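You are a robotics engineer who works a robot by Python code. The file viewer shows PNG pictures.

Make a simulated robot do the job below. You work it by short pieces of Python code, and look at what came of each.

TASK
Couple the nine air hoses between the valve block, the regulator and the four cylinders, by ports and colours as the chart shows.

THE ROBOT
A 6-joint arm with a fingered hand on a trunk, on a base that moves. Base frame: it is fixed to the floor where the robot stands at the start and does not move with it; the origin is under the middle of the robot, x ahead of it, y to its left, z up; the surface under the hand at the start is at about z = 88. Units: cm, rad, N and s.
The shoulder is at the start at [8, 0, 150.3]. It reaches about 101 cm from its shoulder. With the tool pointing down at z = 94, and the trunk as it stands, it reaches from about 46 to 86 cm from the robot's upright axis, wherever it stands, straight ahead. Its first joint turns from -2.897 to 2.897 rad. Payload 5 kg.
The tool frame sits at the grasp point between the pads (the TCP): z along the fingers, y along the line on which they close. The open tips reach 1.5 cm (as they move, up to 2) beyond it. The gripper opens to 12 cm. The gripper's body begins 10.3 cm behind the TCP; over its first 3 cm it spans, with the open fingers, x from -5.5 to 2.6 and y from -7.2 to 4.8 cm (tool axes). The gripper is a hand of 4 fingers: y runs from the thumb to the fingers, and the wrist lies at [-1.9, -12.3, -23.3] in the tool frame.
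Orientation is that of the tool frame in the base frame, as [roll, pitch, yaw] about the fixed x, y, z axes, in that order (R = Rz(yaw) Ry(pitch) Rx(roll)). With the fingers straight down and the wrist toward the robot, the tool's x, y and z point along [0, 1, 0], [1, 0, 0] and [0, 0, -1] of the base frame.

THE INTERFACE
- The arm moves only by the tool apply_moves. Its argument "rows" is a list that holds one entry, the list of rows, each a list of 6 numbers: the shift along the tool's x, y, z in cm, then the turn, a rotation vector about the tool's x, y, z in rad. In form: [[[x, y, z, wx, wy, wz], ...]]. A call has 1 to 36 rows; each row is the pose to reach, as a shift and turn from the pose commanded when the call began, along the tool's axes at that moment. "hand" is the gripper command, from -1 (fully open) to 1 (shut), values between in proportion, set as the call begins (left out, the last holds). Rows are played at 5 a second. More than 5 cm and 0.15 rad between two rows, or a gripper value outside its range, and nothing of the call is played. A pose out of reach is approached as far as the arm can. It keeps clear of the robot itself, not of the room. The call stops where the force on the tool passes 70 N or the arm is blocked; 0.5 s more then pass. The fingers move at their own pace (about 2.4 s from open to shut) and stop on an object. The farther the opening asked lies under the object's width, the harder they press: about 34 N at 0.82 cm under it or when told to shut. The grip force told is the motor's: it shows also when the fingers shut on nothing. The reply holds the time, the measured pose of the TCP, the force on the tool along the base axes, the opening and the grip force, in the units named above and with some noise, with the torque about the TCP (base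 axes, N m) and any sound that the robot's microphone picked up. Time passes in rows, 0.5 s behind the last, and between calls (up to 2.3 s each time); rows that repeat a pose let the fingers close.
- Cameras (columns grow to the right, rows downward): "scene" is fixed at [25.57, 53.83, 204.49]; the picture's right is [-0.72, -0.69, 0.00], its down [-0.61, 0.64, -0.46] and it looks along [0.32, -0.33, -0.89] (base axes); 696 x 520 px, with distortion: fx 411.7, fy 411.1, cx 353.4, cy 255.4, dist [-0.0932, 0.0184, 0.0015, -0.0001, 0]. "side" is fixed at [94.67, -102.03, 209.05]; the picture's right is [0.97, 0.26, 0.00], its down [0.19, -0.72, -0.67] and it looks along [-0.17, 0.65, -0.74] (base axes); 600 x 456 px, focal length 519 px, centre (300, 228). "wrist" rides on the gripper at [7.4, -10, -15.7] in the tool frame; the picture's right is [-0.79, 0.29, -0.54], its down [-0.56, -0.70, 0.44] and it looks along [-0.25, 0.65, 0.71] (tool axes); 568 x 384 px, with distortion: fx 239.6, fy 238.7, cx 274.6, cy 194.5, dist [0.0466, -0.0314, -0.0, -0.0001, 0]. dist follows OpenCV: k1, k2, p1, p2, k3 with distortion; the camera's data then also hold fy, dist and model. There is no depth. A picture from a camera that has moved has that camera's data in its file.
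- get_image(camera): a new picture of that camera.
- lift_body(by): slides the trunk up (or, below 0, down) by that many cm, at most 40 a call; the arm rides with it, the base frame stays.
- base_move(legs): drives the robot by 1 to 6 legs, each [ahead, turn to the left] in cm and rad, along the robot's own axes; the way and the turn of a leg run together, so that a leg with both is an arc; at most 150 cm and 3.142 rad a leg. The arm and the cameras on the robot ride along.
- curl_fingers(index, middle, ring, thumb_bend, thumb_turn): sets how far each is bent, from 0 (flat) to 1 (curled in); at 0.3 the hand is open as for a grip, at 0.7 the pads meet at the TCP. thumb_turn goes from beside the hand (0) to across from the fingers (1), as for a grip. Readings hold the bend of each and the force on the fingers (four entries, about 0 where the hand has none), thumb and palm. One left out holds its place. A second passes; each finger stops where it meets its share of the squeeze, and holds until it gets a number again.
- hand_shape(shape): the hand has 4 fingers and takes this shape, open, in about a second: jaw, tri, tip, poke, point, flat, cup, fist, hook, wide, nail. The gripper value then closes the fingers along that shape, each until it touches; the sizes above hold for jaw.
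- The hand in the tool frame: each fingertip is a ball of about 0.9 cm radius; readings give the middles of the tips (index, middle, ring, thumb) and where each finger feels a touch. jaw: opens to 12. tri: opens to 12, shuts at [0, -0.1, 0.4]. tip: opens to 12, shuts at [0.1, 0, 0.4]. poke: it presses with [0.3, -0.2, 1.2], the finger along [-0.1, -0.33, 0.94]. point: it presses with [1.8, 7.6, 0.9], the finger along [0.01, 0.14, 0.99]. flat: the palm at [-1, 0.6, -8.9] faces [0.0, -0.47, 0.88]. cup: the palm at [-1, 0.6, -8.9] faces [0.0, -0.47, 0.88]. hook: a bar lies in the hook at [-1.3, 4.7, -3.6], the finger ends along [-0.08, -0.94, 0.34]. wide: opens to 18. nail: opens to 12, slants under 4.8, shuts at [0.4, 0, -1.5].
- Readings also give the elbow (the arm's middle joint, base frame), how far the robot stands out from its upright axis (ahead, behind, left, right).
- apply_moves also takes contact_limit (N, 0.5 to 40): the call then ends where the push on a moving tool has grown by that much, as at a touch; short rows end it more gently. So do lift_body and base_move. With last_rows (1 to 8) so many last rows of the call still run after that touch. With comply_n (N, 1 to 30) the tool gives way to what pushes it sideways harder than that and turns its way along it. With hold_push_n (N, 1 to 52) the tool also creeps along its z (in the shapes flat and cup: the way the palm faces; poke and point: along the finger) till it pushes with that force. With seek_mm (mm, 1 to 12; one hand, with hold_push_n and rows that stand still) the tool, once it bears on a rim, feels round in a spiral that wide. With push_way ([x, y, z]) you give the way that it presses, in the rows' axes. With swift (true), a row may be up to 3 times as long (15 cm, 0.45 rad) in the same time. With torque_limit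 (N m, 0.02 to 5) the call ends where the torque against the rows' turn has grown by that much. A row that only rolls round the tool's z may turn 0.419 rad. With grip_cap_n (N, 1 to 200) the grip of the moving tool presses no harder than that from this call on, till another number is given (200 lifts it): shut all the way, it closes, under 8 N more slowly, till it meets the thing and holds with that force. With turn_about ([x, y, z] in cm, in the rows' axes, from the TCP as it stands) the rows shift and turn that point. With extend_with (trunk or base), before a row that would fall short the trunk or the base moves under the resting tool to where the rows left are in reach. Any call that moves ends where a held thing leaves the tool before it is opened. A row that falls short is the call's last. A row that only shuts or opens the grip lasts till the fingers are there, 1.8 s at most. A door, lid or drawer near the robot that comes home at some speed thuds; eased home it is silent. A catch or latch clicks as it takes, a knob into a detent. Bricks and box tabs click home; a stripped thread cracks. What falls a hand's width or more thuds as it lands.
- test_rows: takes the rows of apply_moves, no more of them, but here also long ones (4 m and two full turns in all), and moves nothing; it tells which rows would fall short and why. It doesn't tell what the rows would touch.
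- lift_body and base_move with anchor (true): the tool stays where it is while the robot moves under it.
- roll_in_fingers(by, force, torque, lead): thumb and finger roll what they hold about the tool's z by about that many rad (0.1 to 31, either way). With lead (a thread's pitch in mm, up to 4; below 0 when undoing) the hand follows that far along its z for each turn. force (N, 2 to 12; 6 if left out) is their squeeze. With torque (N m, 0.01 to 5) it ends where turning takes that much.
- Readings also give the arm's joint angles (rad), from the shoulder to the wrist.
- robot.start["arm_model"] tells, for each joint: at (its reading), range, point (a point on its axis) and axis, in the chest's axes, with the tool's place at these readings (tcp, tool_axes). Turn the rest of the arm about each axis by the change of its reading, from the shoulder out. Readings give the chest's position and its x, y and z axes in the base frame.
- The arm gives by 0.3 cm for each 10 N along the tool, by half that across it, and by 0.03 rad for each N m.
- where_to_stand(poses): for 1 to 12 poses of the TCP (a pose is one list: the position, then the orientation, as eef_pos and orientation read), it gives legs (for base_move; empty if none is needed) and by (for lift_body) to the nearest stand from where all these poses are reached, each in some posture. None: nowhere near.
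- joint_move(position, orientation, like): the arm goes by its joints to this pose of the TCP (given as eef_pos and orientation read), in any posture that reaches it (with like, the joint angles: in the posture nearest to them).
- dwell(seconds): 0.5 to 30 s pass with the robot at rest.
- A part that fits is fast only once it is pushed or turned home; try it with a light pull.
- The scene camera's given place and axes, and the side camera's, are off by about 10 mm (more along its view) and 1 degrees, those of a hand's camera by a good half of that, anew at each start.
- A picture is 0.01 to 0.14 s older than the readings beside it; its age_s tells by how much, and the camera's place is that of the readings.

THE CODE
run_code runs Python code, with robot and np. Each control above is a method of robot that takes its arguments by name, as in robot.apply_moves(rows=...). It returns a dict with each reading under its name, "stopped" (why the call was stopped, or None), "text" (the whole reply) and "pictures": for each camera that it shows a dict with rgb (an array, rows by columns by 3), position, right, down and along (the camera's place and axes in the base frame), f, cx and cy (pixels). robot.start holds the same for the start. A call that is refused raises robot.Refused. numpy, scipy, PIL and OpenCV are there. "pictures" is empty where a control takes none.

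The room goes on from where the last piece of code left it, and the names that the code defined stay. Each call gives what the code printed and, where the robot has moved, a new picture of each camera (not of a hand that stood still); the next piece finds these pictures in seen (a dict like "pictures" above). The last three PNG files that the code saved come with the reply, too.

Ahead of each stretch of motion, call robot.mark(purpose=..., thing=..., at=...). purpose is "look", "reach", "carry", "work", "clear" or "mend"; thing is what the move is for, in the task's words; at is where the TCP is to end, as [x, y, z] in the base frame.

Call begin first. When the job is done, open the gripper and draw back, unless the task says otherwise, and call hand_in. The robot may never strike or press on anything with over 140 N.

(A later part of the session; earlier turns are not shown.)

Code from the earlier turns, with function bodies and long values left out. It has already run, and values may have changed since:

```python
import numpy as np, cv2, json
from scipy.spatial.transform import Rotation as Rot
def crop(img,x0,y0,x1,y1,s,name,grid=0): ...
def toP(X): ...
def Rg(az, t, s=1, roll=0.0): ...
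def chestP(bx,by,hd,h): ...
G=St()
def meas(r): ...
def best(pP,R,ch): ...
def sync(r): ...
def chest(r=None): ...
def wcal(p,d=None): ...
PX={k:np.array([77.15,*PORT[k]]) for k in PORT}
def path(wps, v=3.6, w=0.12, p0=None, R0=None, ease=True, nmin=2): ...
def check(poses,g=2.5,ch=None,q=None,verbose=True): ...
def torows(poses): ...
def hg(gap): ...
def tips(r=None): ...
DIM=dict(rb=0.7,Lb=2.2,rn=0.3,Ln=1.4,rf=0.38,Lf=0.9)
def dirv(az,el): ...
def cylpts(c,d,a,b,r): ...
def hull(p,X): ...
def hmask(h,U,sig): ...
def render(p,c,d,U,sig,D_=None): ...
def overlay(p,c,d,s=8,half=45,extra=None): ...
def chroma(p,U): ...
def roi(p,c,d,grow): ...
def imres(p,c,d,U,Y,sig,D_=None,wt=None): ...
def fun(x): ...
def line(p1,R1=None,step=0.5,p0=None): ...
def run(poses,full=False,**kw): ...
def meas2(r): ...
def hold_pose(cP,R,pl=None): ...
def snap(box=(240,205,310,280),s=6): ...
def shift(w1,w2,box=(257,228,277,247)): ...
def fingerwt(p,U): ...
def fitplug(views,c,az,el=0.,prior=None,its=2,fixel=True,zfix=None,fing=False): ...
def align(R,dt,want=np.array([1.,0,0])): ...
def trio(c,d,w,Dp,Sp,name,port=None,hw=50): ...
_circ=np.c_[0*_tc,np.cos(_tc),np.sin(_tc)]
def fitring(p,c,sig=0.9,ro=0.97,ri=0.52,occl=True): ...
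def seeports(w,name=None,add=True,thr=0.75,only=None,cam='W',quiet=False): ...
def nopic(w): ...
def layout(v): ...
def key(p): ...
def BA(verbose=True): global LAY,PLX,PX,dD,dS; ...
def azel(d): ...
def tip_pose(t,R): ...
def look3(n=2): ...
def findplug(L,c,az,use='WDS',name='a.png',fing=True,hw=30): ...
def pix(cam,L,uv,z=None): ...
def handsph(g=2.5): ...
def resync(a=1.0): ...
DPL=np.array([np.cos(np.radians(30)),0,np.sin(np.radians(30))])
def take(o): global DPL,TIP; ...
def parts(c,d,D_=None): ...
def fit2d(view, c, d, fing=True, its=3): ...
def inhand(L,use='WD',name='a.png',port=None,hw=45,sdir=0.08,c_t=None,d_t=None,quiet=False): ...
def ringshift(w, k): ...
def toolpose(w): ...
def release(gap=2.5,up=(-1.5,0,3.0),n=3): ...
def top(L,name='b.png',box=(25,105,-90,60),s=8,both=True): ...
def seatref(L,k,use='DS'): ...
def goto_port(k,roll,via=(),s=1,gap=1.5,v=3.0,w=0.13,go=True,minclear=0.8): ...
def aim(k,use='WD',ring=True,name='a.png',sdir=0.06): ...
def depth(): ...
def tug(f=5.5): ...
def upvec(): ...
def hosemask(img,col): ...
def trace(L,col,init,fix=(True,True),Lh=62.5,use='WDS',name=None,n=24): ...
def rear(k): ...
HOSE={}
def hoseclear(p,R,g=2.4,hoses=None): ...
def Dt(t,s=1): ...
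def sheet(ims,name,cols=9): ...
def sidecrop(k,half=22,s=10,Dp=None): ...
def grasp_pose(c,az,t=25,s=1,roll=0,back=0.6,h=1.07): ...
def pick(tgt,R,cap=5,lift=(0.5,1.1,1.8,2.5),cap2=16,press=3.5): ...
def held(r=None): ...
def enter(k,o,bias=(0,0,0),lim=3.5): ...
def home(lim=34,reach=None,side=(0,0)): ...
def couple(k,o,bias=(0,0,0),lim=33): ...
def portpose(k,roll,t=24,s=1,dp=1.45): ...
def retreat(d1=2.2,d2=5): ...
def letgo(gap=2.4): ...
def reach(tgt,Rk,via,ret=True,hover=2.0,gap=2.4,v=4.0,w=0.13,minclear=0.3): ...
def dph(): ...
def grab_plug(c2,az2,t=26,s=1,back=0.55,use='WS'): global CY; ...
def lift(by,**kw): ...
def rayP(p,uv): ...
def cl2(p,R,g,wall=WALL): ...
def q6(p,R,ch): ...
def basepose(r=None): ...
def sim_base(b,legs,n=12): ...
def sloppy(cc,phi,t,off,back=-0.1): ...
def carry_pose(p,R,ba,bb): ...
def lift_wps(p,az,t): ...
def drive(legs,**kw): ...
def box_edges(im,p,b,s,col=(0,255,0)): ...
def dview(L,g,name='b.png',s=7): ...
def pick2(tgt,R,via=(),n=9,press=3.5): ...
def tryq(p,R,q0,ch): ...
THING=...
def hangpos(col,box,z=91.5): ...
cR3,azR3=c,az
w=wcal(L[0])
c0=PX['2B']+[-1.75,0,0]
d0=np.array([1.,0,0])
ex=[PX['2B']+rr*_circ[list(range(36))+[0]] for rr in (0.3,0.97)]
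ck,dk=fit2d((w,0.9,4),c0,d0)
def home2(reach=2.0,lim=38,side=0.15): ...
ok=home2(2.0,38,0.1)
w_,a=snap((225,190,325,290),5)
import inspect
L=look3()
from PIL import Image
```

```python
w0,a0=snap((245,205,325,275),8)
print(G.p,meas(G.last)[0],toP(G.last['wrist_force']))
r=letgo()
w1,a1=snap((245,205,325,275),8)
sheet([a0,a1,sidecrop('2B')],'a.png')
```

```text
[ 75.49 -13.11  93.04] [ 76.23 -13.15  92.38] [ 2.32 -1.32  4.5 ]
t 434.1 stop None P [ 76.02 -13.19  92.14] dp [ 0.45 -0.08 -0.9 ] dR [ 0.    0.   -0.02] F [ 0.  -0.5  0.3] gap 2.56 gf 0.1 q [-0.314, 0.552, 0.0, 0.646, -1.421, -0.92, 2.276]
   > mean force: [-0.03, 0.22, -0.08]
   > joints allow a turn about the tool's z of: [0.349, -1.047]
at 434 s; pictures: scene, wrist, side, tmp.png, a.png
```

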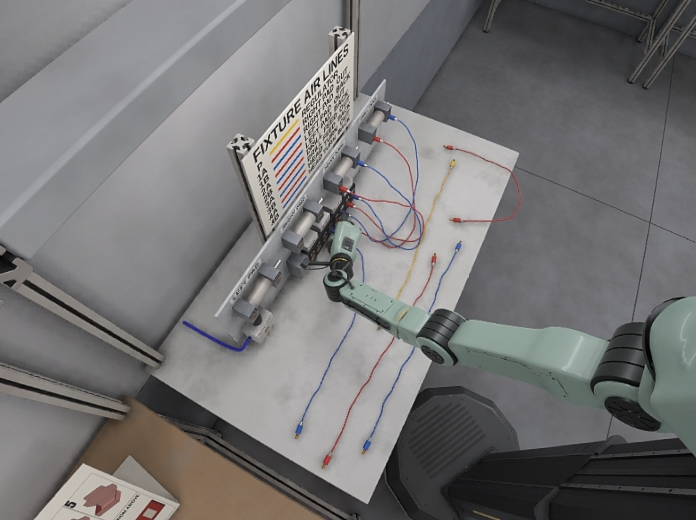

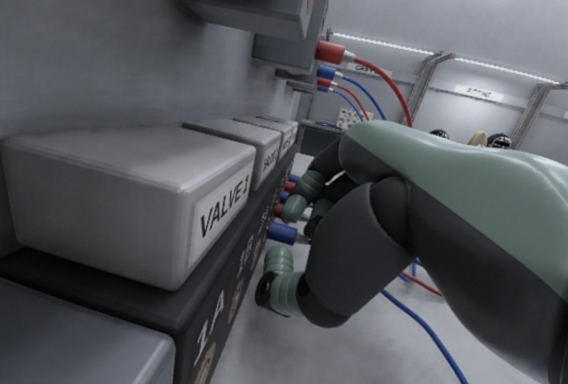

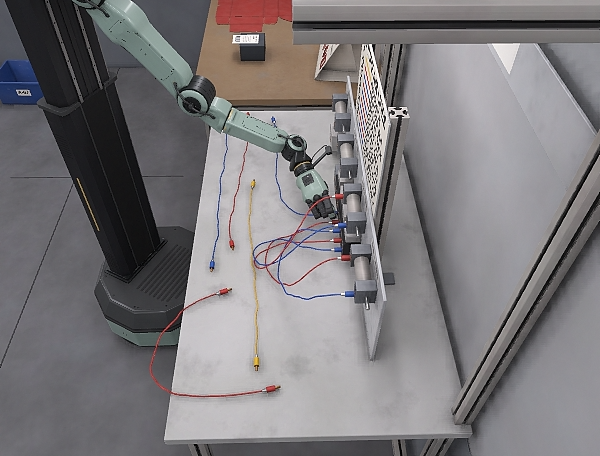

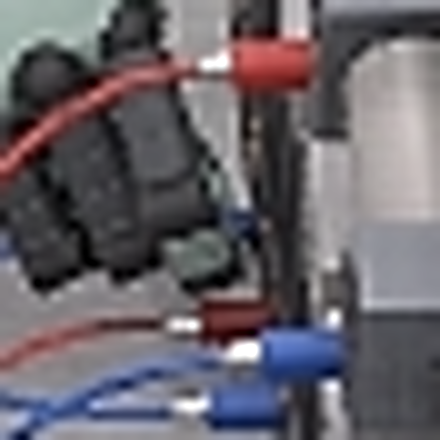

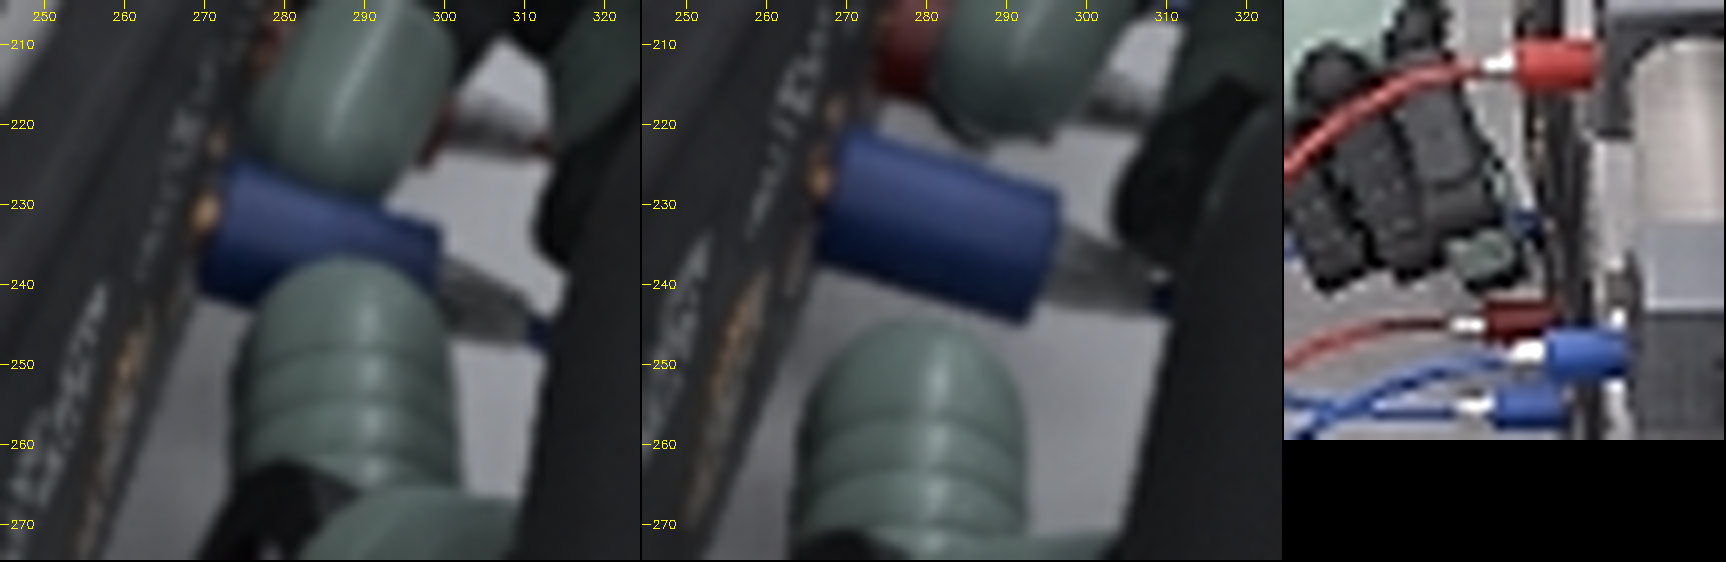

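```python
for e in G.log[-8:]:
    r_=e[2]; print(r_['t'],e[0].round(2),meas(r_)[0].round(2),toP(r_['wrist_force']).round(1),r_['stopped'],toP(r_['chest position'])[2].round(1))
resync(1.0)
L=look3(); c,az=findplug(L,cR3,azR3,'SD')
tgt,Rk=grasp_pose(c,az,t=26,s=1,back=0.6); print(tgt, Rot.from_matrix(Rk@G.R.T).as_rotvec())
print(best(tgt,Rk,chest()))
via=[(np.array([62,-11,103.]),None),(np.array([50,-17,101.]),None)]
wp=retreat()+via+[(tgt+[0,0,2.0],Rk)]
ps=path(wp,v=4.0,w=0.13); e,wst,qs=check(ps,2.4)
print(robot.test_rows(rows=[torows(ps)])['text'])
print([ (p.round(1)) for p,R in ps])
print(HOSE.keys())
for p,R in ps[:12]: print(hoseclear(p,R)[:2])
```

```text
410.6 [ 57.    42.96 158.6 ] [ 57.14  43.01 158.45] [-0.4 -0.1  0.2] None 152.2
421.8 [ 72.97 -13.24  92.69] [ 73.14 -13.18  92.71] [ 0.1 -1.1 -1. ] None 152.2
424.7 [ 74.59 -13.33  92.62] [ 74.59 -13.25  92.53] [-1.5  0.   0.5] stopped in row 11: the force on the tool changed by as much as was asked; the commanded pose now lies on the row's line, as far along as the tool got 152.2
428.1 [ 75.62 -13.33  92.62] [ 75.62 -13.18  92.45] [-11.7   3.3   6.9] stopped in row 14: the force on the tool changed by as much as was asked; the commanded pose now lies on the row's line, as far along as the tool got 152.1
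428.7 [ 75.62 -13.14  92.97] [ 75.6  -13.17  92.49] [-7.7 -0.5  2.2] None 152.0
431.3 [ 76.42 -13.11  93.04] [ 76.47 -13.17  92.43] [-13.5   1.6   6.5] stopped in row 9: the force on the tool changed by as much as was asked; the commanded pose now lies on the row's line, as far along as the tool got 152.1
432.0 [ 75.49 -13.11  93.04] [ 76.23 -13.15  92.38] [ 2.3 -1.3  4.5] None 152.2
434.1 [ 75.57 -13.11  93.04] [ 76.02 -13.19  92.14] [ 0.  -0.5  0.3] None 152.2
S [ 44.11 -20.64] -76.8 | D [ 44.09 -20.68] -77.7 | all [ 44.1  -20.66] -77.3
[ 44.03 -20.35  87.58] [ 0.45 -0.28 -1.3 ]
(array([-0.01,  0.31,  1.17, -0.73, -1.73,  2.55]), 'elbow', array([ 24.,  10., 115.]))
rows 14 ikerr 0.02 clear (1.0, 'tIP', 'valve', 0) maxdq 0.18 qmin [-0.38  0.22  0.65 -1.42 -1.83  1.97] qmax [-0.01  0.55  1.6  -0.74 -0.92  2.51]
every row is in reach
fingertips at the last pose, as now bent (base frame): [[45.9, -7.6, 91.3], [46.7, -3.6, 94.3], [45.8, -1.3, 94.2], [49.7, -5.3, 91.3]]
[array([ 75.4, -12.6,  93.2]), array([ 73.4, -11.8,  95.2]), array([ 70.4, -11.4,  97.6]), array([ 67.5, -11.2, 100.2]), array([ 64.4, -11. , 102.4]), array([ 61. , -11.1, 103. ]), array([ 57.4, -12.4, 102.7]), array([ 54.1, -14.4, 102.2]), array([ 51. , -16.4, 101.4]), array([ 48.6, -17.8, 100. ]), array([ 46.6, -18.9,  97.2]), array([ 45.1, -19.7,  93.7]), array([ 44.3, -20.2,  90.9]), array([ 44. , -20.4,  89.6])]
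dict_keys(['3A'])
[(2.5, '3A', 'itip', [74.0, -16.0, 94.0])]
[(4.0, '3A', 'itip', [73.0, -16.0, 94.0])]
[(6.4, '3A', 'itip', [71.0, -16.0, 94.0])]
[(9.3, '3A', 'itip', [70.0, -17.0, 93.0])]
[(12.4, '3A', 'itip', [69.0, -17.0, 93.0])]
[(14.1, '3A', 'ttip', [69.0, -17.0, 93.0])]
[(14.8, '3A', 'tIP', [69.0, -17.0, 93.0])]
[(15.2, '3A', 'tIP', [67.0, -18.0, 93.0])]
[(15.7, '3A', 'tIP', [66.0, -19.0, 92.0])]
[(16.0, '3A', 'tIP', [65.0, -20.0, 91.0])]
[(15.3, '3A', 'tIP', [62.0, -24.0, 90.0])]
[(14.0, '3A', 'tIP', [61.0, -26.0, 89.0])]
at 434 s; pictures: scene, wrist, side, a.png
```

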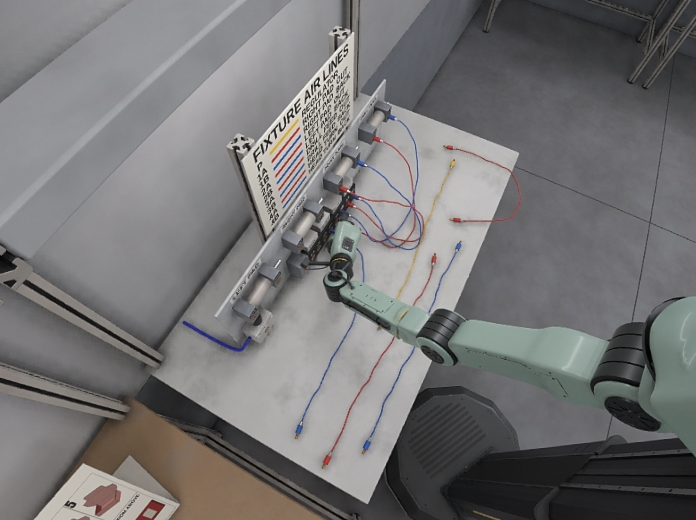

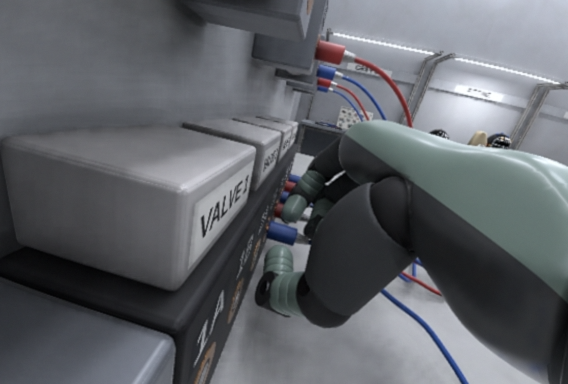

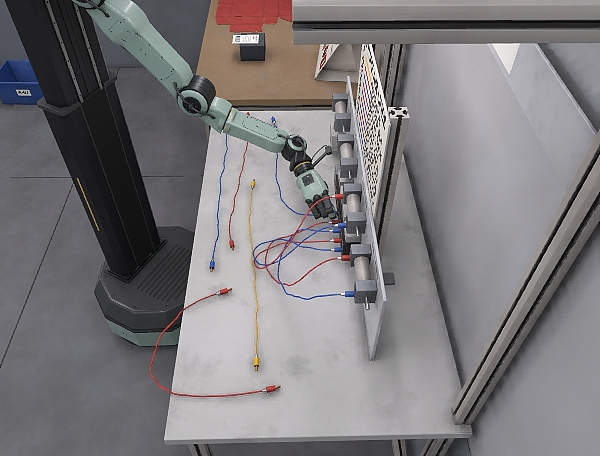

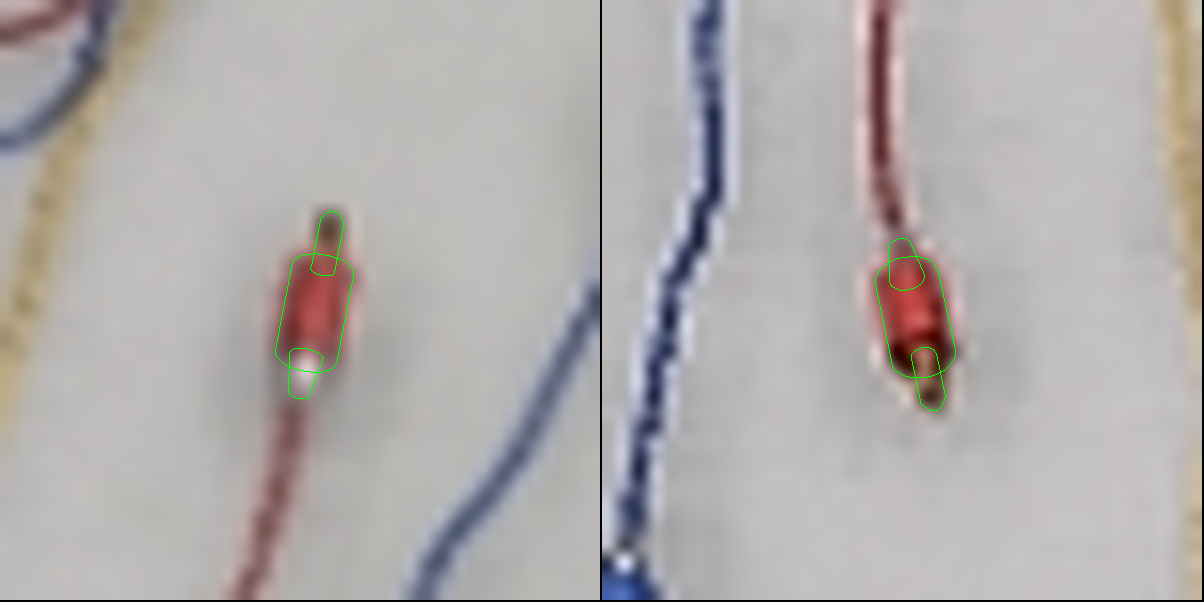

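```python
b=basepose(); print(b, chest()[0])
items={'R3n':grasp_pose(np.array([44.1,-20.66]),-77,t=26),'B4b':grasp_pose(np.array([38.9,-28.7]),-90,t=26),'B4a':grasp_pose(np.array([38.8,37.9]),90,t=26),
'Ya':grasp_pose(np.array([49.8,6.0]),90,t=26),'B2f':grasp_pose(np.array([56.2,42.8]),95,t=26),'R3f':grasp_pose(np.array([48,42]),100,t=26),'R4b':grasp_pose(np.array([43,-38.5]),25,t=26),'R4a':grasp_pose(np.array([57,-68.3]),5,t=26),'Yb':grasp_pose(np.array([52.9,-60.7]),-90,t=26)}
for k in ['2A','1B','1A','P']: items[k]=portpose(k,-28,t=29,dp=3.0)
for k in ['RPb','RPo','LPb','LPo']: items[k]=portpose(k,8,t=29,dp=3.0)
items['REG']=portpose('REG',-15,t=29,dp=3.0)
cfg=[(b[0],b[1],b[2],h) for h in (152,149,146,143,140)]+[(b[0]+3.5,b[1]-1.9,b[2],h) for h in (152,148)]+[(b[0]+7,b[1]-3.8,b[2],h) for h in (152,148)]
print('      ',' '.join('%9s'%('%.0f,%.0f'%(c[0],c[3])) for c in cfg))
for k,(p,R) in items.items():
    print('%-5s '%k,' '.join(q6(p,R,chestP(*c)) for c in cfg))
```

```text
[ 2.69 21.76 -0.5 ] [  2.73  21.46 152.16]
           3,152     3,149     3,146     3,143     3,140     6,152     6,148    10,152    10,148
R3n    1.17/1.73 1.28/1.80 1.38/1.86 1.46/1.92 1.54/1.98 1.33/1.76 1.46/1.85 1.46/1.78 1.59/1.87
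B4b    0.97/1.70 1.10/1.77 1.20/1.84 1.29/1.91 1.37/1.97 1.16/1.74 1.30/1.83 1.32/1.76 1.45/1.85
B4a    1.97/0.73 2.07/0.82 2.16/0.90 2.24/0.99 2.33/1.08 2.00/0.71 2.12/0.82 2.01/0.75 2.14/0.85
Ya     1.61/1.35 1.70/1.42 1.78/1.48 1.86/1.55 1.94/1.61 1.70/1.37 1.82/1.46 1.79/1.39 1.91/1.47
B2f    1.60/0.85 1.69/0.94 1.78/1.02 1.85/1.11 1.93/1.19 1.67/0.83 1.79/0.95 1.72/0.82 1.84/0.93
R3f    1.77/0.87 1.86/0.95 1.95/1.04 2.03/1.12 2.11/1.21 1.82/0.83 1.94/0.94 1.86/0.79 1.99/0.91
R4b    1.00/0.85 1.12/0.94 1.23/1.02 1.32/1.10 1.40/1.17 1.14/0.92 1.29/1.03 1.25/0.99 1.39/1.09
R4a       -        -        -        -        -        -        -        -        -    
Yb        -        -        -        -        -        -        -        -        -    
2A     0.67/0.94 0.86/0.97 1.00/1.01 1.12/1.04 1.22/1.08 0.93/0.99 1.11/1.03 1.11/1.04 1.27/1.08
1B     0.71/1.01 0.89/1.04 1.02/1.08 1.14/1.11 1.24/1.15 0.94/1.06 1.12/1.11 1.11/1.12 1.27/1.16
1A     0.72/1.07 0.90/1.11 1.03/1.14 1.14/1.17 1.24/1.21 0.94/1.13 1.12/1.17 1.11/1.19 1.27/1.23
P      0.71/1.15 0.88/1.18 1.02/1.21 1.14/1.25 1.23/1.28 0.92/1.21 1.11/1.25 1.08/1.27 1.24/1.31
RPb    1.40/1.36 1.46/1.43 1.50/1.50 1.54/1.56 1.57/1.62 1.56/1.42 1.63/1.52 1.71/1.48 1.77/1.58
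RPo    1.50/1.47 1.55/1.54 1.59/1.60 1.63/1.67 1.66/1.73 1.64/1.53 1.70/1.62 1.76/1.58 1.83/1.68
LPb    1.49/1.56 1.55/1.63 1.59/1.69 1.63/1.75 1.66/1.81 1.62/1.63 1.69/1.71 1.73/1.68 1.80/1.77
LPo    1.40/1.63 1.45/1.69 1.50/1.75 1.53/1.81 1.57/1.86 1.51/1.70 1.58/1.78 1.61/1.76 1.67/1.84
REG    0.59/1.35 0.79/1.42 0.93/1.48 1.04/1.53 1.13/1.58 0.81/1.44 0.99/1.52 0.95/1.52 1.11/1.60
at 434 s; pictures: none, as the robot has not moved
```

```python
THING='red hose (2A to LEFT PAD OUT)'
via=[(np.array([62,-11,103.]),None),(np.array([51,-16.5,102.5]),None)]
r=reach(tgt,Rk,via,ret=True,hover=8.0)
r=lift(-6)
print(chest()[0])
L=look3(); c2,az2=findplug(L,c,az,'W')
for k in ['2B','3A','3B','4A','4B']: seatref(L,k,'D')
Image.fromarray(np.hstack([crop(L[1]['rgb'],300,190,360,260,10,'tmp.png'),])).save('b.png')
```

```text
rows 14 ikerr 0.01 clear (1.0, 'tIP', 'valve', 0) maxdq 0.16 qmin [-0.38  0.28  0.65 -1.42 -1.92  2.  ] qmax [-0.01  0.55  1.59 -0.77 -0.92  2.38]
t 437.3 stop None P [ 43.84 -20.36  95.68] dp [-0.19 -0.01  0.1 ] dR [-0.  0. -0.] F [-0.4 -0.2  0.1] gap 2.52 gf 0.1 q [-0.012, 0.293, 0.0, 1.436, -0.778, -1.913, 2.379]
   > joints allow a turn about the tool's z of: [0.175, -4.538]
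t 438.6 stop None P [ 43.97 -20.35  89.9 ] dp [-0.06  0.    0.43] dR [-0.    0.01 -0.  ] F [-0.8  0.1  0.2] gap 2.52 gf 0.0 q [-0.012, 0.293, 0.0, 1.438, -0.78, -1.916, 2.375]
[  2.59  21.38 146.05]
W [ 44.11 -20.66] -77.4 | all [ 44.11 -20.66] -77.4
2B D [-0.05 -0.02 -0.02] | 
3A D [-0.05  0.03  0.02] | 
3B D [ 0.06 -0.05 -0.03] | 
4A D [ 0.12 -0.03 -0.01] | 
4B D [ 0.02 -0.05 -0.04] |
at 439 s; pictures: scene, wrist, side, a.png, tmp.png, b.png
```

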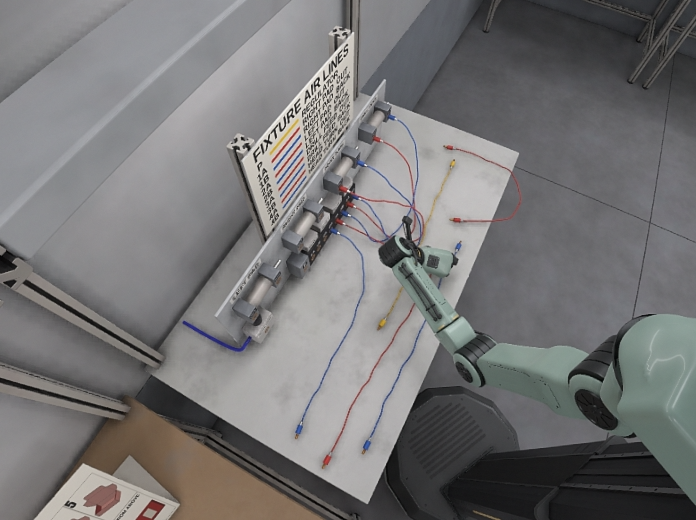

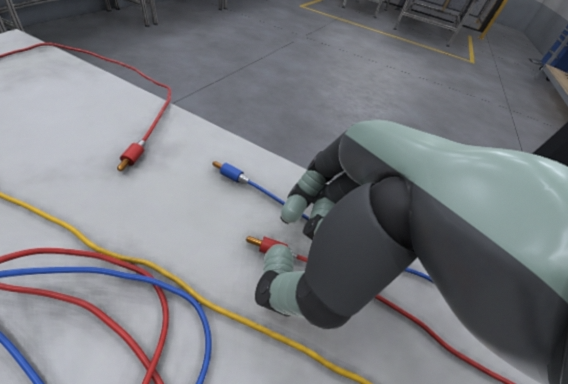

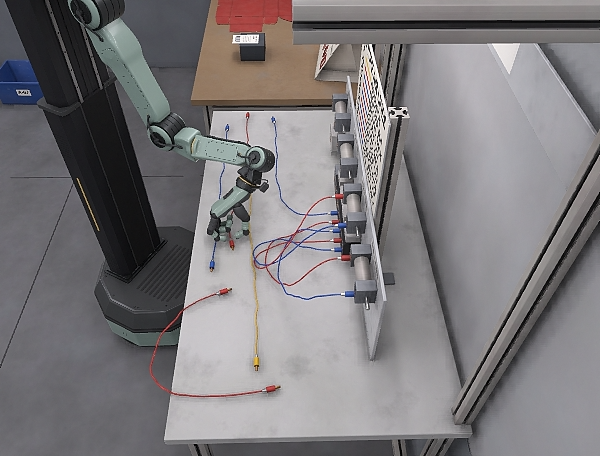

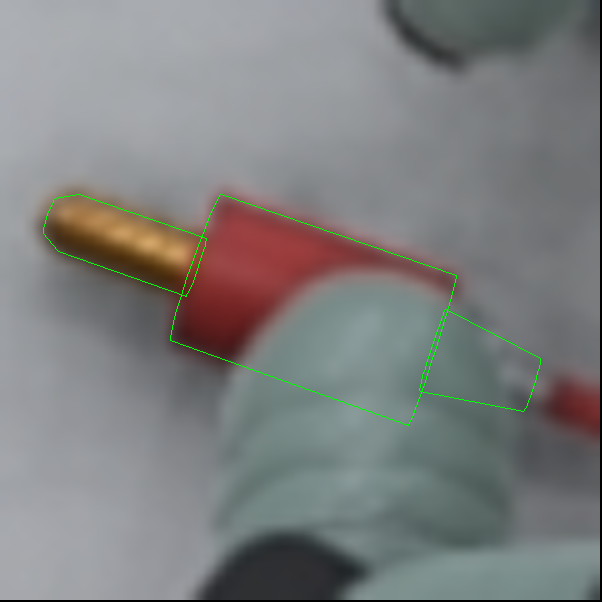

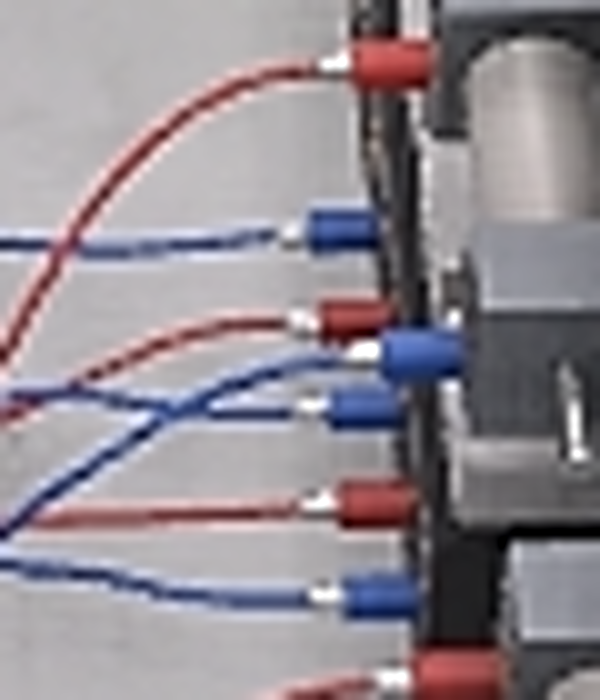

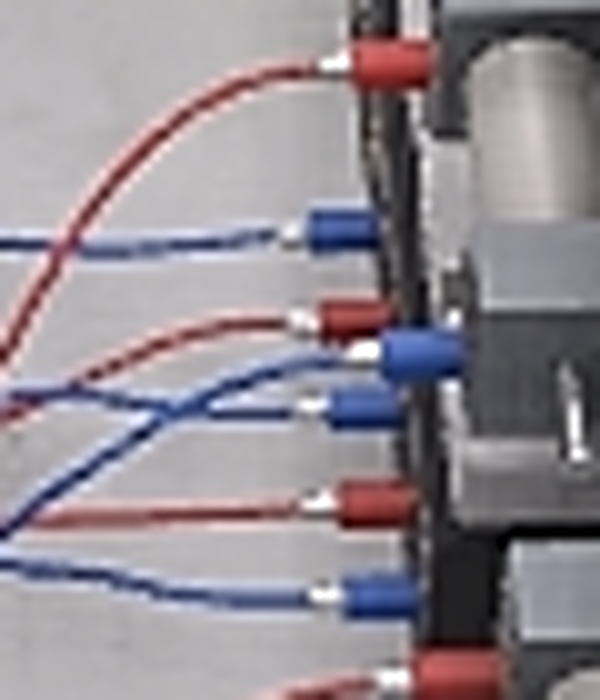

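```python
resync(1.0)
L,o=grab_plug(c2,az2,use='WD')
```

```text
t 439.7 stop None P [ 44.   -20.45  87.74] dp [-0.05 -0.05 -0.09] dR [-0. -0.  0.] F [-0.1 -0.3  0.4] gap 2.52 gf 0.0 q [-0.009, 0.291, 0.0, 1.382, -0.759, -1.869, 2.421]
   > joints allow a turn about the tool's z of: [0.524, -4.887]
t 440.9 stop None P [ 44.   -20.33  87.45] dp [0. 0. 0.] dR [0. 0. 0.] F [-0.3  0.7  4.6] gap 2.53 gf 0.1 q [-0.009, 0.291, 0.0, 1.374, -0.756, -1.862, 2.428]
   > mean force: [0.01, 0.01, 3.05]
   > touch: [[-0.24, 1.72, -0.74], -, -, [-0.32, -2.37, -0.76]]
   > joints allow a turn about the tool's z of: [0.698, -5.061]
   tips [ 41.76 -20.5   88.96  46.08 -19.38  89.18]
t 442.6 stop None P [ 44.03 -20.3   87.4 ] dp [0. 0. 0.] dR [0. 0. 0.] F [ 0.7 -0.3  2.5] gap 0.89 gf 5.1 q [-0.01, 0.293, 0.0, 1.372, -0.756, -1.864, 2.428]
   > mean force: [0.4, 0.31, 3.14]
   > touch: [[0.38, 0.45, -1.26], -, -, [0.06, -1.1, -1.22]]
   > joints allow a turn about the tool's z of: [0.698, -5.061]
t 443.8 stop None P [ 44.02 -20.34  89.83] dp [-0.01 -0.04 -0.07] dR [ 0.   -0.01  0.  ] F [-0.2  0.9 -0.1] gap 0.62 gf 7.0 q [-0.009, 0.293, 0.0, 1.442, -0.771, -1.913, 2.375]
   > touch: [[0.39, 0.39, -1.32], -, -, [0.17, -0.88, -1.38]]
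   > joints allow a turn about the tool's z of: [0.175, -4.538]
   finger forces [6.5, 0.1, 0.1, 0.0, 6.3, 0.0] tips [0.42, 1.14, -1.41] [0.31, -1.66, -1.75]
WD az,el [-74.2  -1.8] tip [ 44.98 -22.93  90.94] tool c [ 0.69 -0.24 -0.95] res 1.2 
TIP [ 2.85 -0.38  0.18] DPL [ 0.88 -0.05  0.47] t 27.8
at 444 s; pictures: scene, wrist, side, a.png
```

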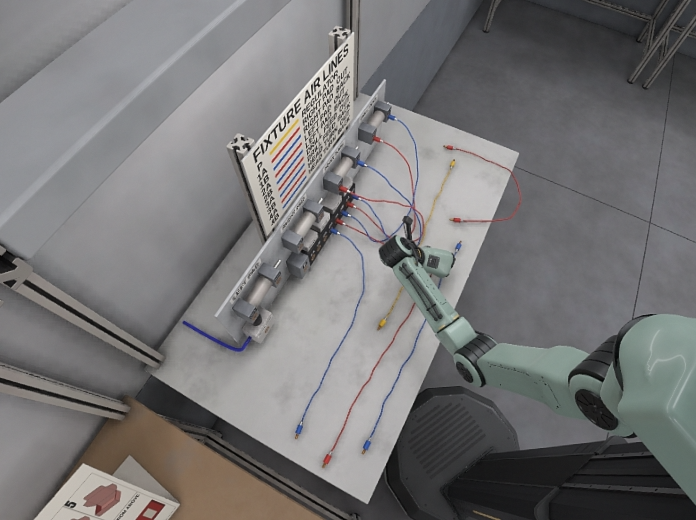

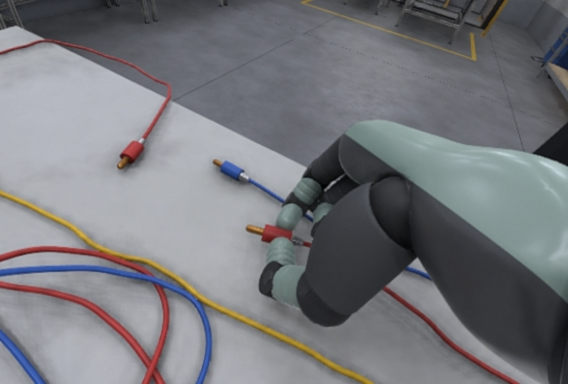

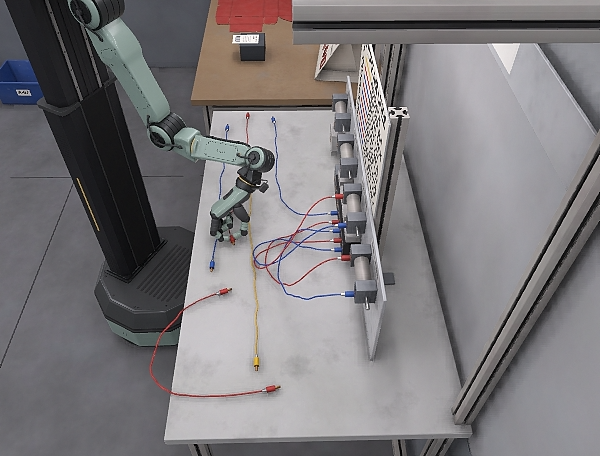

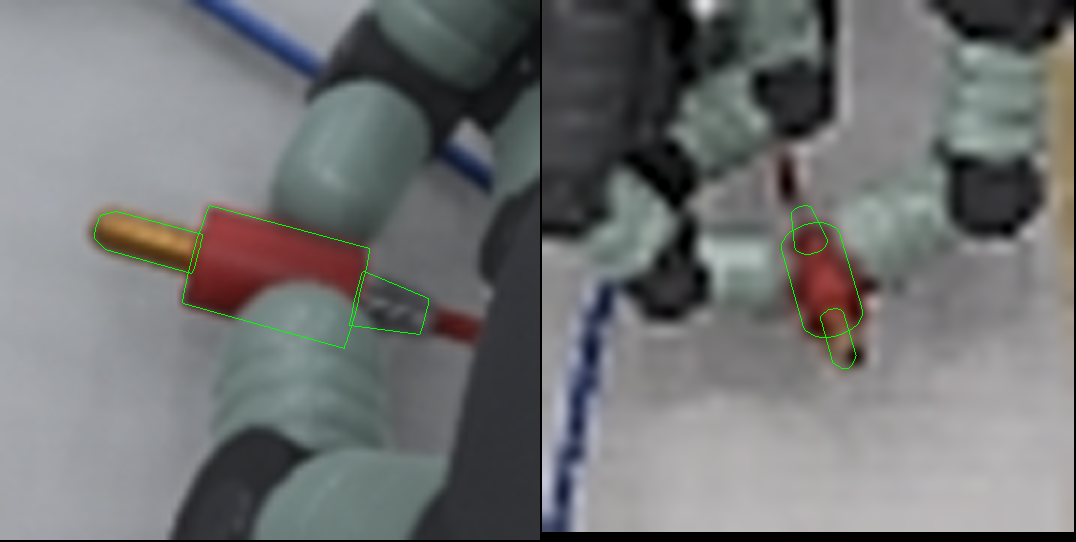

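```python
t_=np.degrees(np.arctan2(DPL[2],abs(DPL[0])))
via=[(np.array([45.5,-15,103.]),None),(np.array([51,-8,116.]),Rg(-50,t_+12,1,-10)),(np.array([61,-7,110.]),Rg(-20,t_+6,1,-22))]
r=goto_port('2A',-28,via=via,v=3.4)
if r is not None:
    print(held()); L,o=aim('2A'); top(L,'b.png')
```

```text
rows 22 ikerr 3.28 clear (3.3, 'tIP', 'table', 21) maxdq 0.13 qmin [-0.46  0.21  1.16 -1.29 -2.01  1.58] qmax [-0.01  0.36  2.07 -0.77 -1.09  2.38]
final clearance (0.4, 'tIP', 'valve')
rows 1 ikerr 0.01 clear (-0.4, 'tIP', 'valve', 0) maxdq 0.19 qmin [-0.39  0.36  0.97 -1.25 -1.09  1.92] qmax [-0.38  0.48  1.16 -1.21 -1.08  2.  ]
NOT MOVED
at 444 s; pictures: none, as the robot has not moved
```

```python
via=[(np.array([45.5,-16,100.]),Rg(-62,t_+3,1,-4)),(np.array([51,-8,115.]),Rg(-35,t_+8,1,-14)),(np.array([61,-7,110.]),Rg(-12,t_+5,1,-24))]
r=goto_port('2A',-28,via=via,v=3.4)
if r is not None:
    print(held()); L,o=aim('2A'); top(L,'b.png')
```

```text
rows 22 ikerr 0.0 clear (3.3, 'tIP', 'table', 21) maxdq 0.14 qmin [-0.44  0.18  1.16 -1.21 -1.99  1.47] qmax [-0.01  0.36  2.18 -0.77 -1.09  2.38]
final clearance (0.4, 'tIP', 'valve')
rows 1 ikerr 0.01 clear (-0.4, 'tIP', 'valve', 0) maxdq 0.19 qmin [-0.39  0.36  0.97 -1.25 -1.09  1.92] qmax [-0.38  0.48  1.16 -1.21 -1.08  2.  ]
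t 448.7 stop None P [73.11 -9.69 92.49] dp [ 0.14 -0.01 -0.12] dR [ 0.    0.01 -0.  ] F [-0.1  0.3 -0.2] gap 0.63 gf 7.0 q [-0.377, 0.368, 0.0, 1.155, -1.206, -1.093, 1.915]
   > touch: [[0.59, 0.49, -1.28], -, -, [0.42, -0.83, -1.39]]
   > joints allow a turn about the tool's z of: [1.396, -0.873]
True
ring 2A shift [-0.06 -0.04  0.05] [32.32  0.82  1.  ]
W az,el [-2.1  3. ] tip [75.83 -9.17 93.75] tool c [ 0.79 -0.08 -1.06] res 1.0 ('tip-port', array([-1.26, -0.24,  0.22]))
WD az,el [-3.4  2.3] tip [75.82 -9.23 93.71] tool c [ 0.78 -0.08 -1.06] res 1.0 ('tip-port', array([-1.27, -0.3 ,  0.18]))
at 449 s; pictures: scene, wrist, side, a.png, b.png
```

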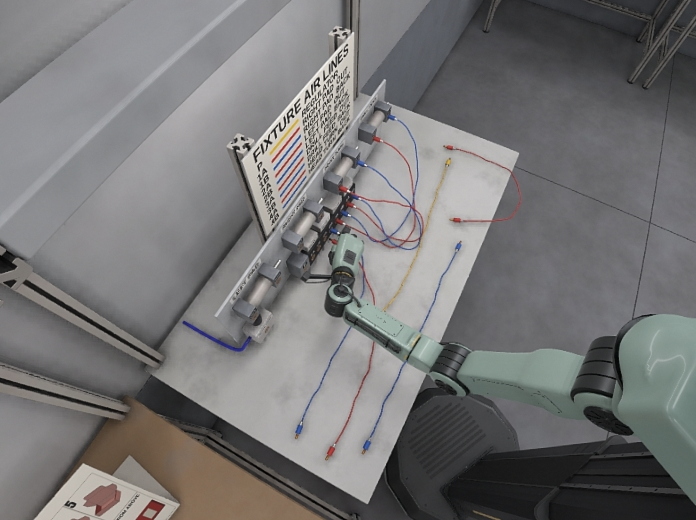

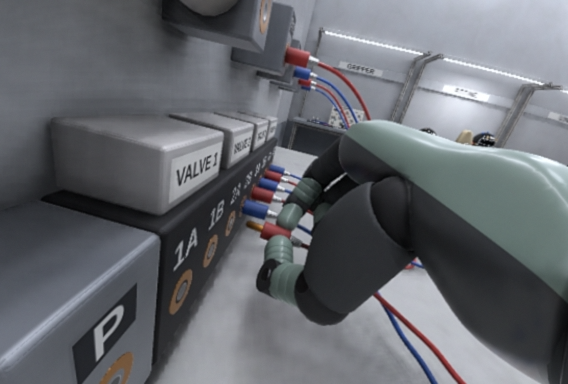

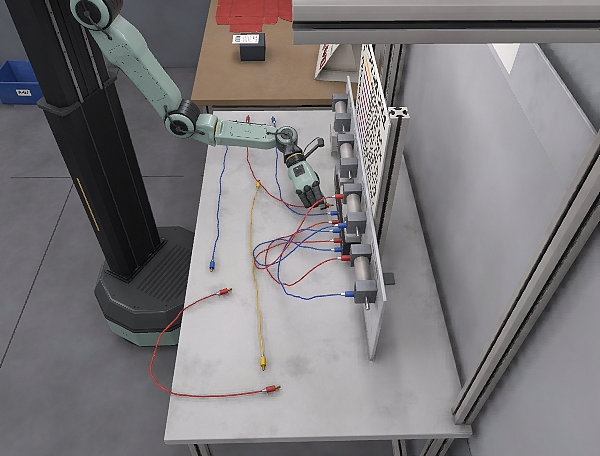

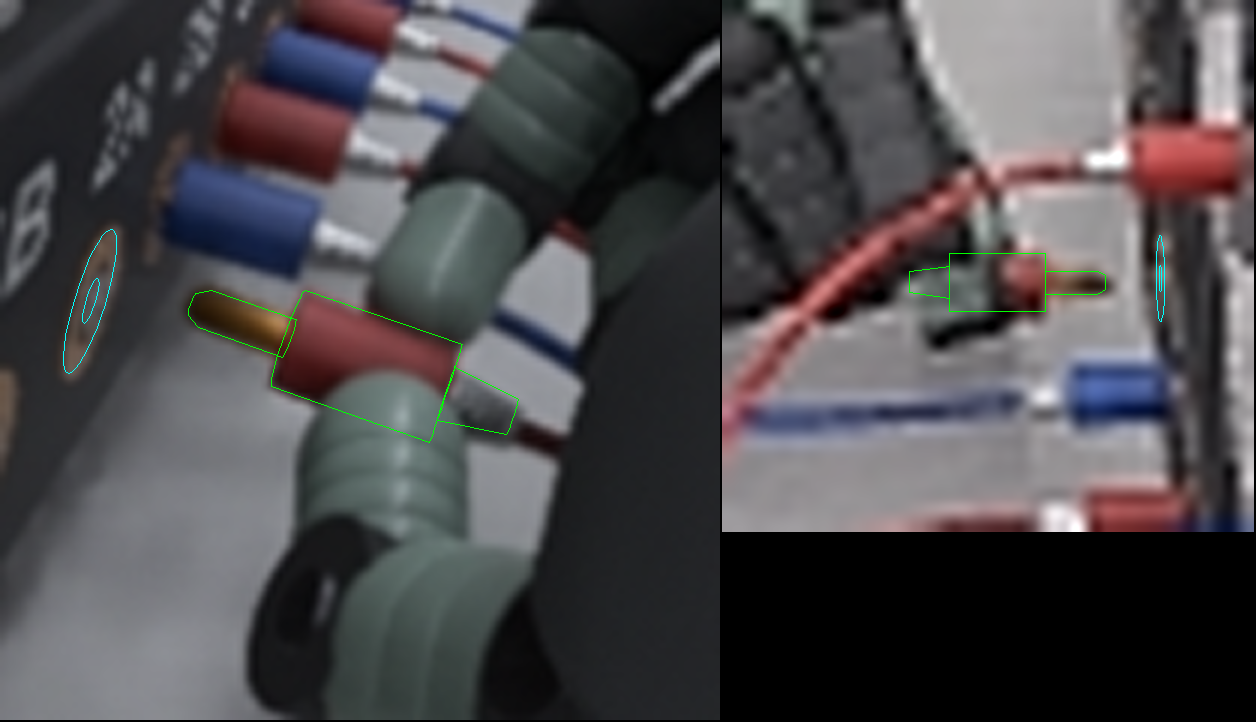

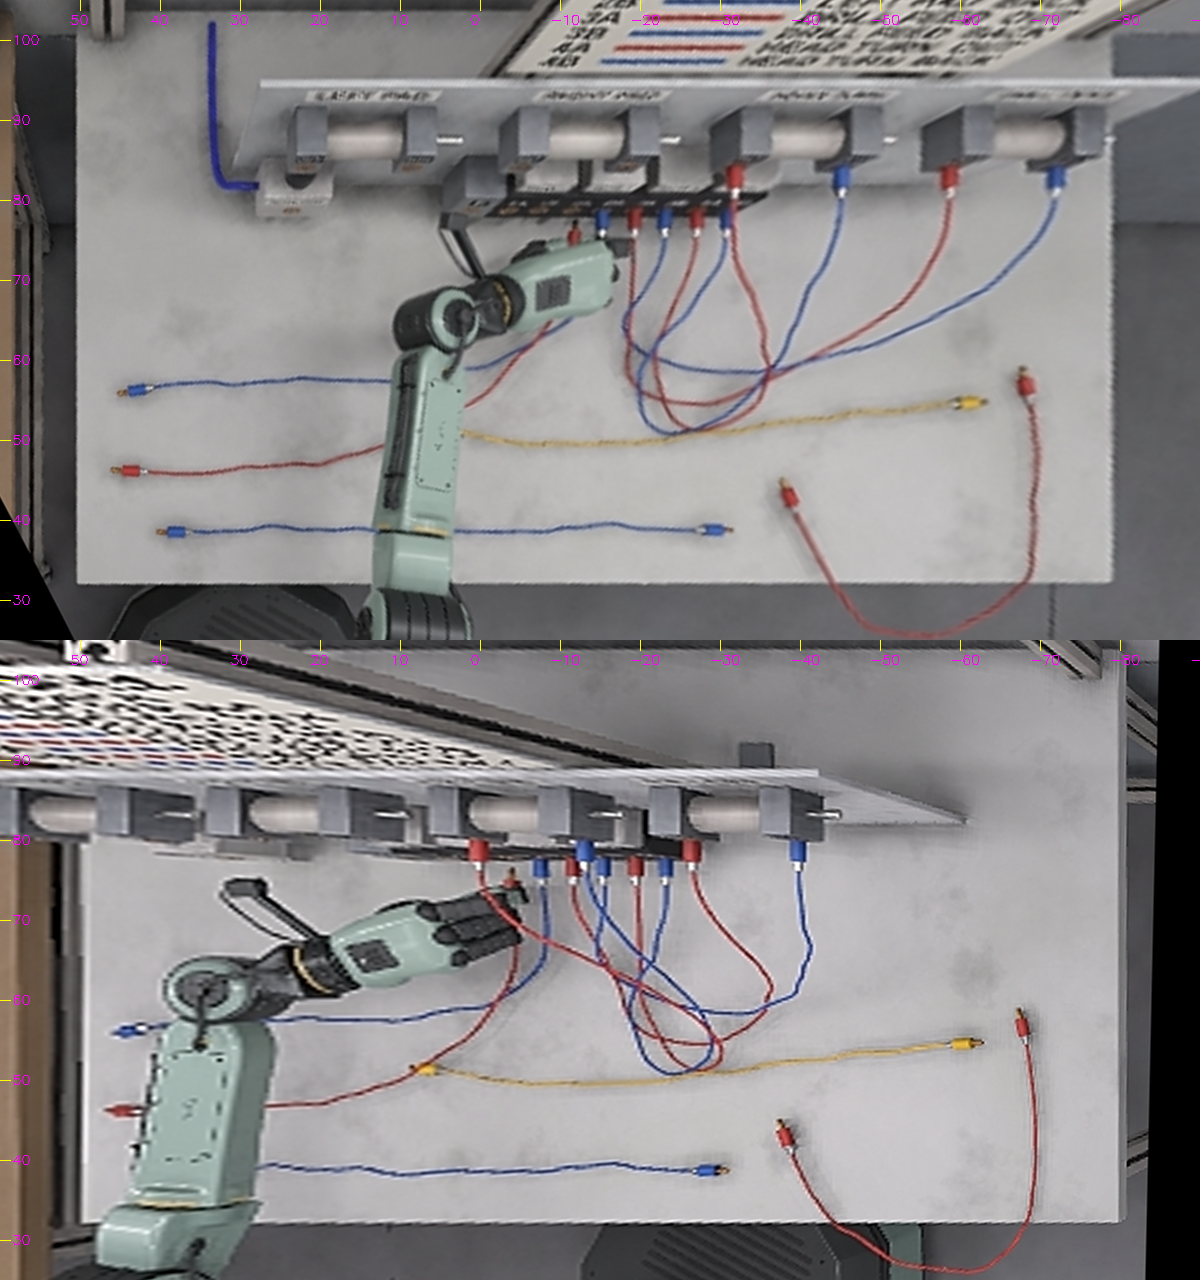

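```python
ok=couple('2A',o)
print(ok)
```

```text
TIP [ 2.96 -0.03  0.05] DPL [0.89 0.02 0.45] t 27.0
t 451.9 stop stopped in row 11: the force on the tool changed by as much as was asked; the commanded pose now lies on the row's line, as far along as the tool got P [74.75 -9.73 92.35] dp [ 0.   -0.12 -0.07] dR [ 0.   -0.01 -0.01] F [0.  0.7 0.2] gap 0.44 gf 19.0 q [-0.37, 0.398, 0.0, 1.115, -1.19, -1.042, 1.862]
   > touch: [[0.55, 0.54, -1.17], -, -, [0.42, -0.79, -1.21]]
   > joints allow a turn about the tool's z of: [1.571, -0.873]
   > stopped in row 11: the force on the tool changed by as much as was asked; the commanded pose now lies on the row's line, as far along as the tool got
   finger forces [16.7, 0.0, 0.0, 0.0, 17.6, 0.1]
   depth 0.38
   depth 0.38
t 455.6 stop stopped in row 14: the force on the tool changed by as much as was asked; the commanded pose now lies on the row's line, as far along as the tool got P [75.78 -9.56 92.45] dp [0.   0.05 0.03] dR [-0.   -0.01 -0.01] F [-12.3   1.3   3.9] gap 0.5 gf 34.0 q [-0.374, 0.44, 0.0, 1.045, -1.21, -1.04, 1.897]
   > touch: [[0.48, 0.45, -0.92], -, -, [0.01, -0.78, -1.32]]
   > joints allow a turn about the tool's z of: [1.396, -0.873]
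   > stopped in row 14: the force on the tool changed by as much as was asked; the commanded pose now lies on the row's line, as far along as the tool got
   depth 1.41
   finger forces [35.0, 0.1, 0.1, 0.0, 35.3, 0.0]
SNAP False
False
at 456 s; pictures: scene, wrist, side, tmp.png
```

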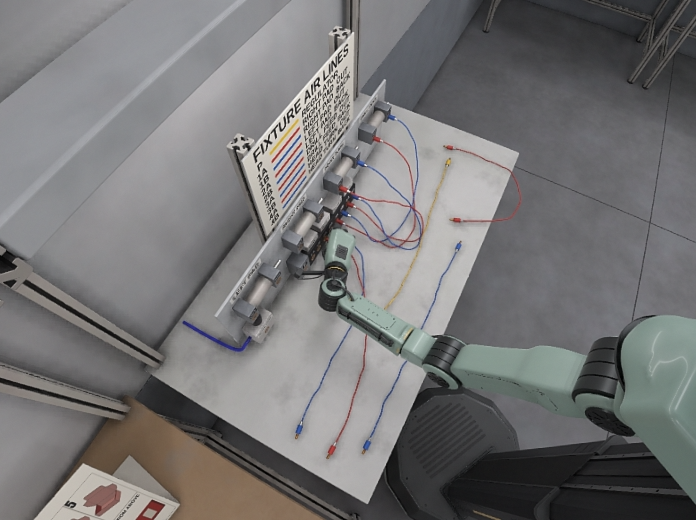

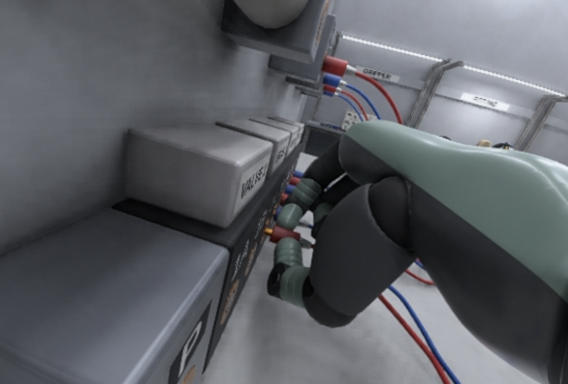

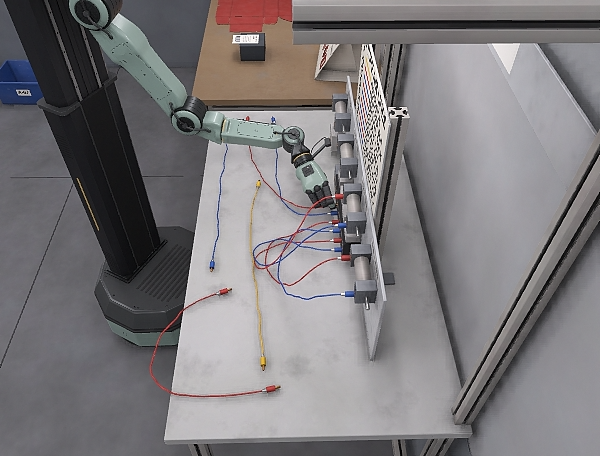

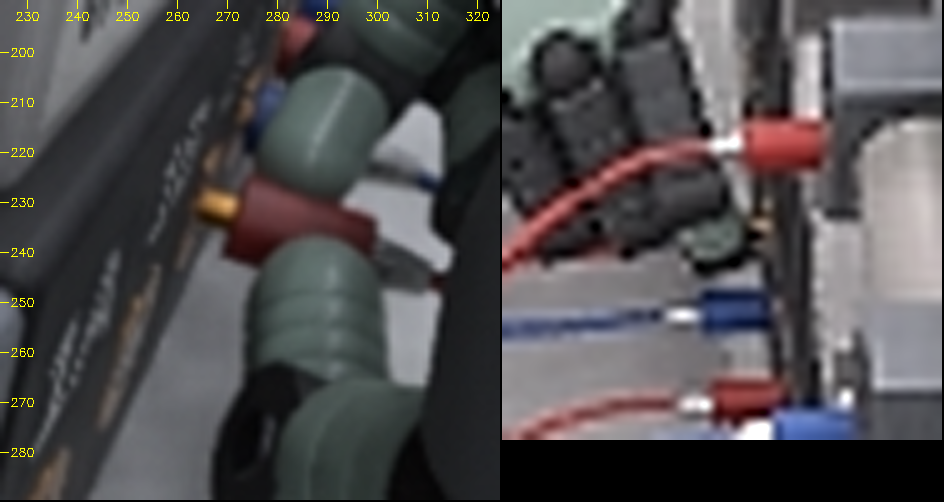

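```python
print(upvec(), toP(G.last['wrist_force']), G.last['fingertips'])
ok=home2(reach=2.3,lim=39,side=0.3); print('SNAP',ok)
if ok and held(): print('pull',tug())
w_,a=snap((225,190,325,290),5); sheet([a,sidecrop('2A')],'tmp.png')
```

```text
[-0.    0.47  0.88] [-12.35   1.3    3.9 ] [[0.47, 0.98, -1.34], [-1.06, -0.31, -6.86], [-3.25, -0.43, -7.8], [-0.17, -1.49, -1.8]]
t 458.0 stop stopped in row 10: the force on the tool changed by as much as was asked; the commanded pose now lies on the row's line, as far along as the tool got P [76.15 -9.58 92.45] dp [ 0.02 -0.03 -0.06] dR [ 0.   -0.01 -0.01] F [-12.3   0.4   5.9] gap 0.51 gf 34.3 q [-0.375, 0.457, 0.0, 1.021, -1.208, -1.044, 1.904]
   > touch: [[0.49, 0.54, -1.1], -, -, [-0.18, -0.69, -1.48]]
   > joints allow a turn about the tool's z of: [1.222, -0.873]
   > stopped in row 10: the force on the tool changed by as much as was asked; the commanded pose now lies on the row's line, as far along as the tool got
   depth 1.78
   finger forces [37.5, 0.1, 0.0, 0.1, 34.9, 0.1] [0.47, 0.98, -1.34] [-0.27, -1.34, -1.98]
SNAP False
at 458 s; pictures: scene, wrist, side, tmp.png
```

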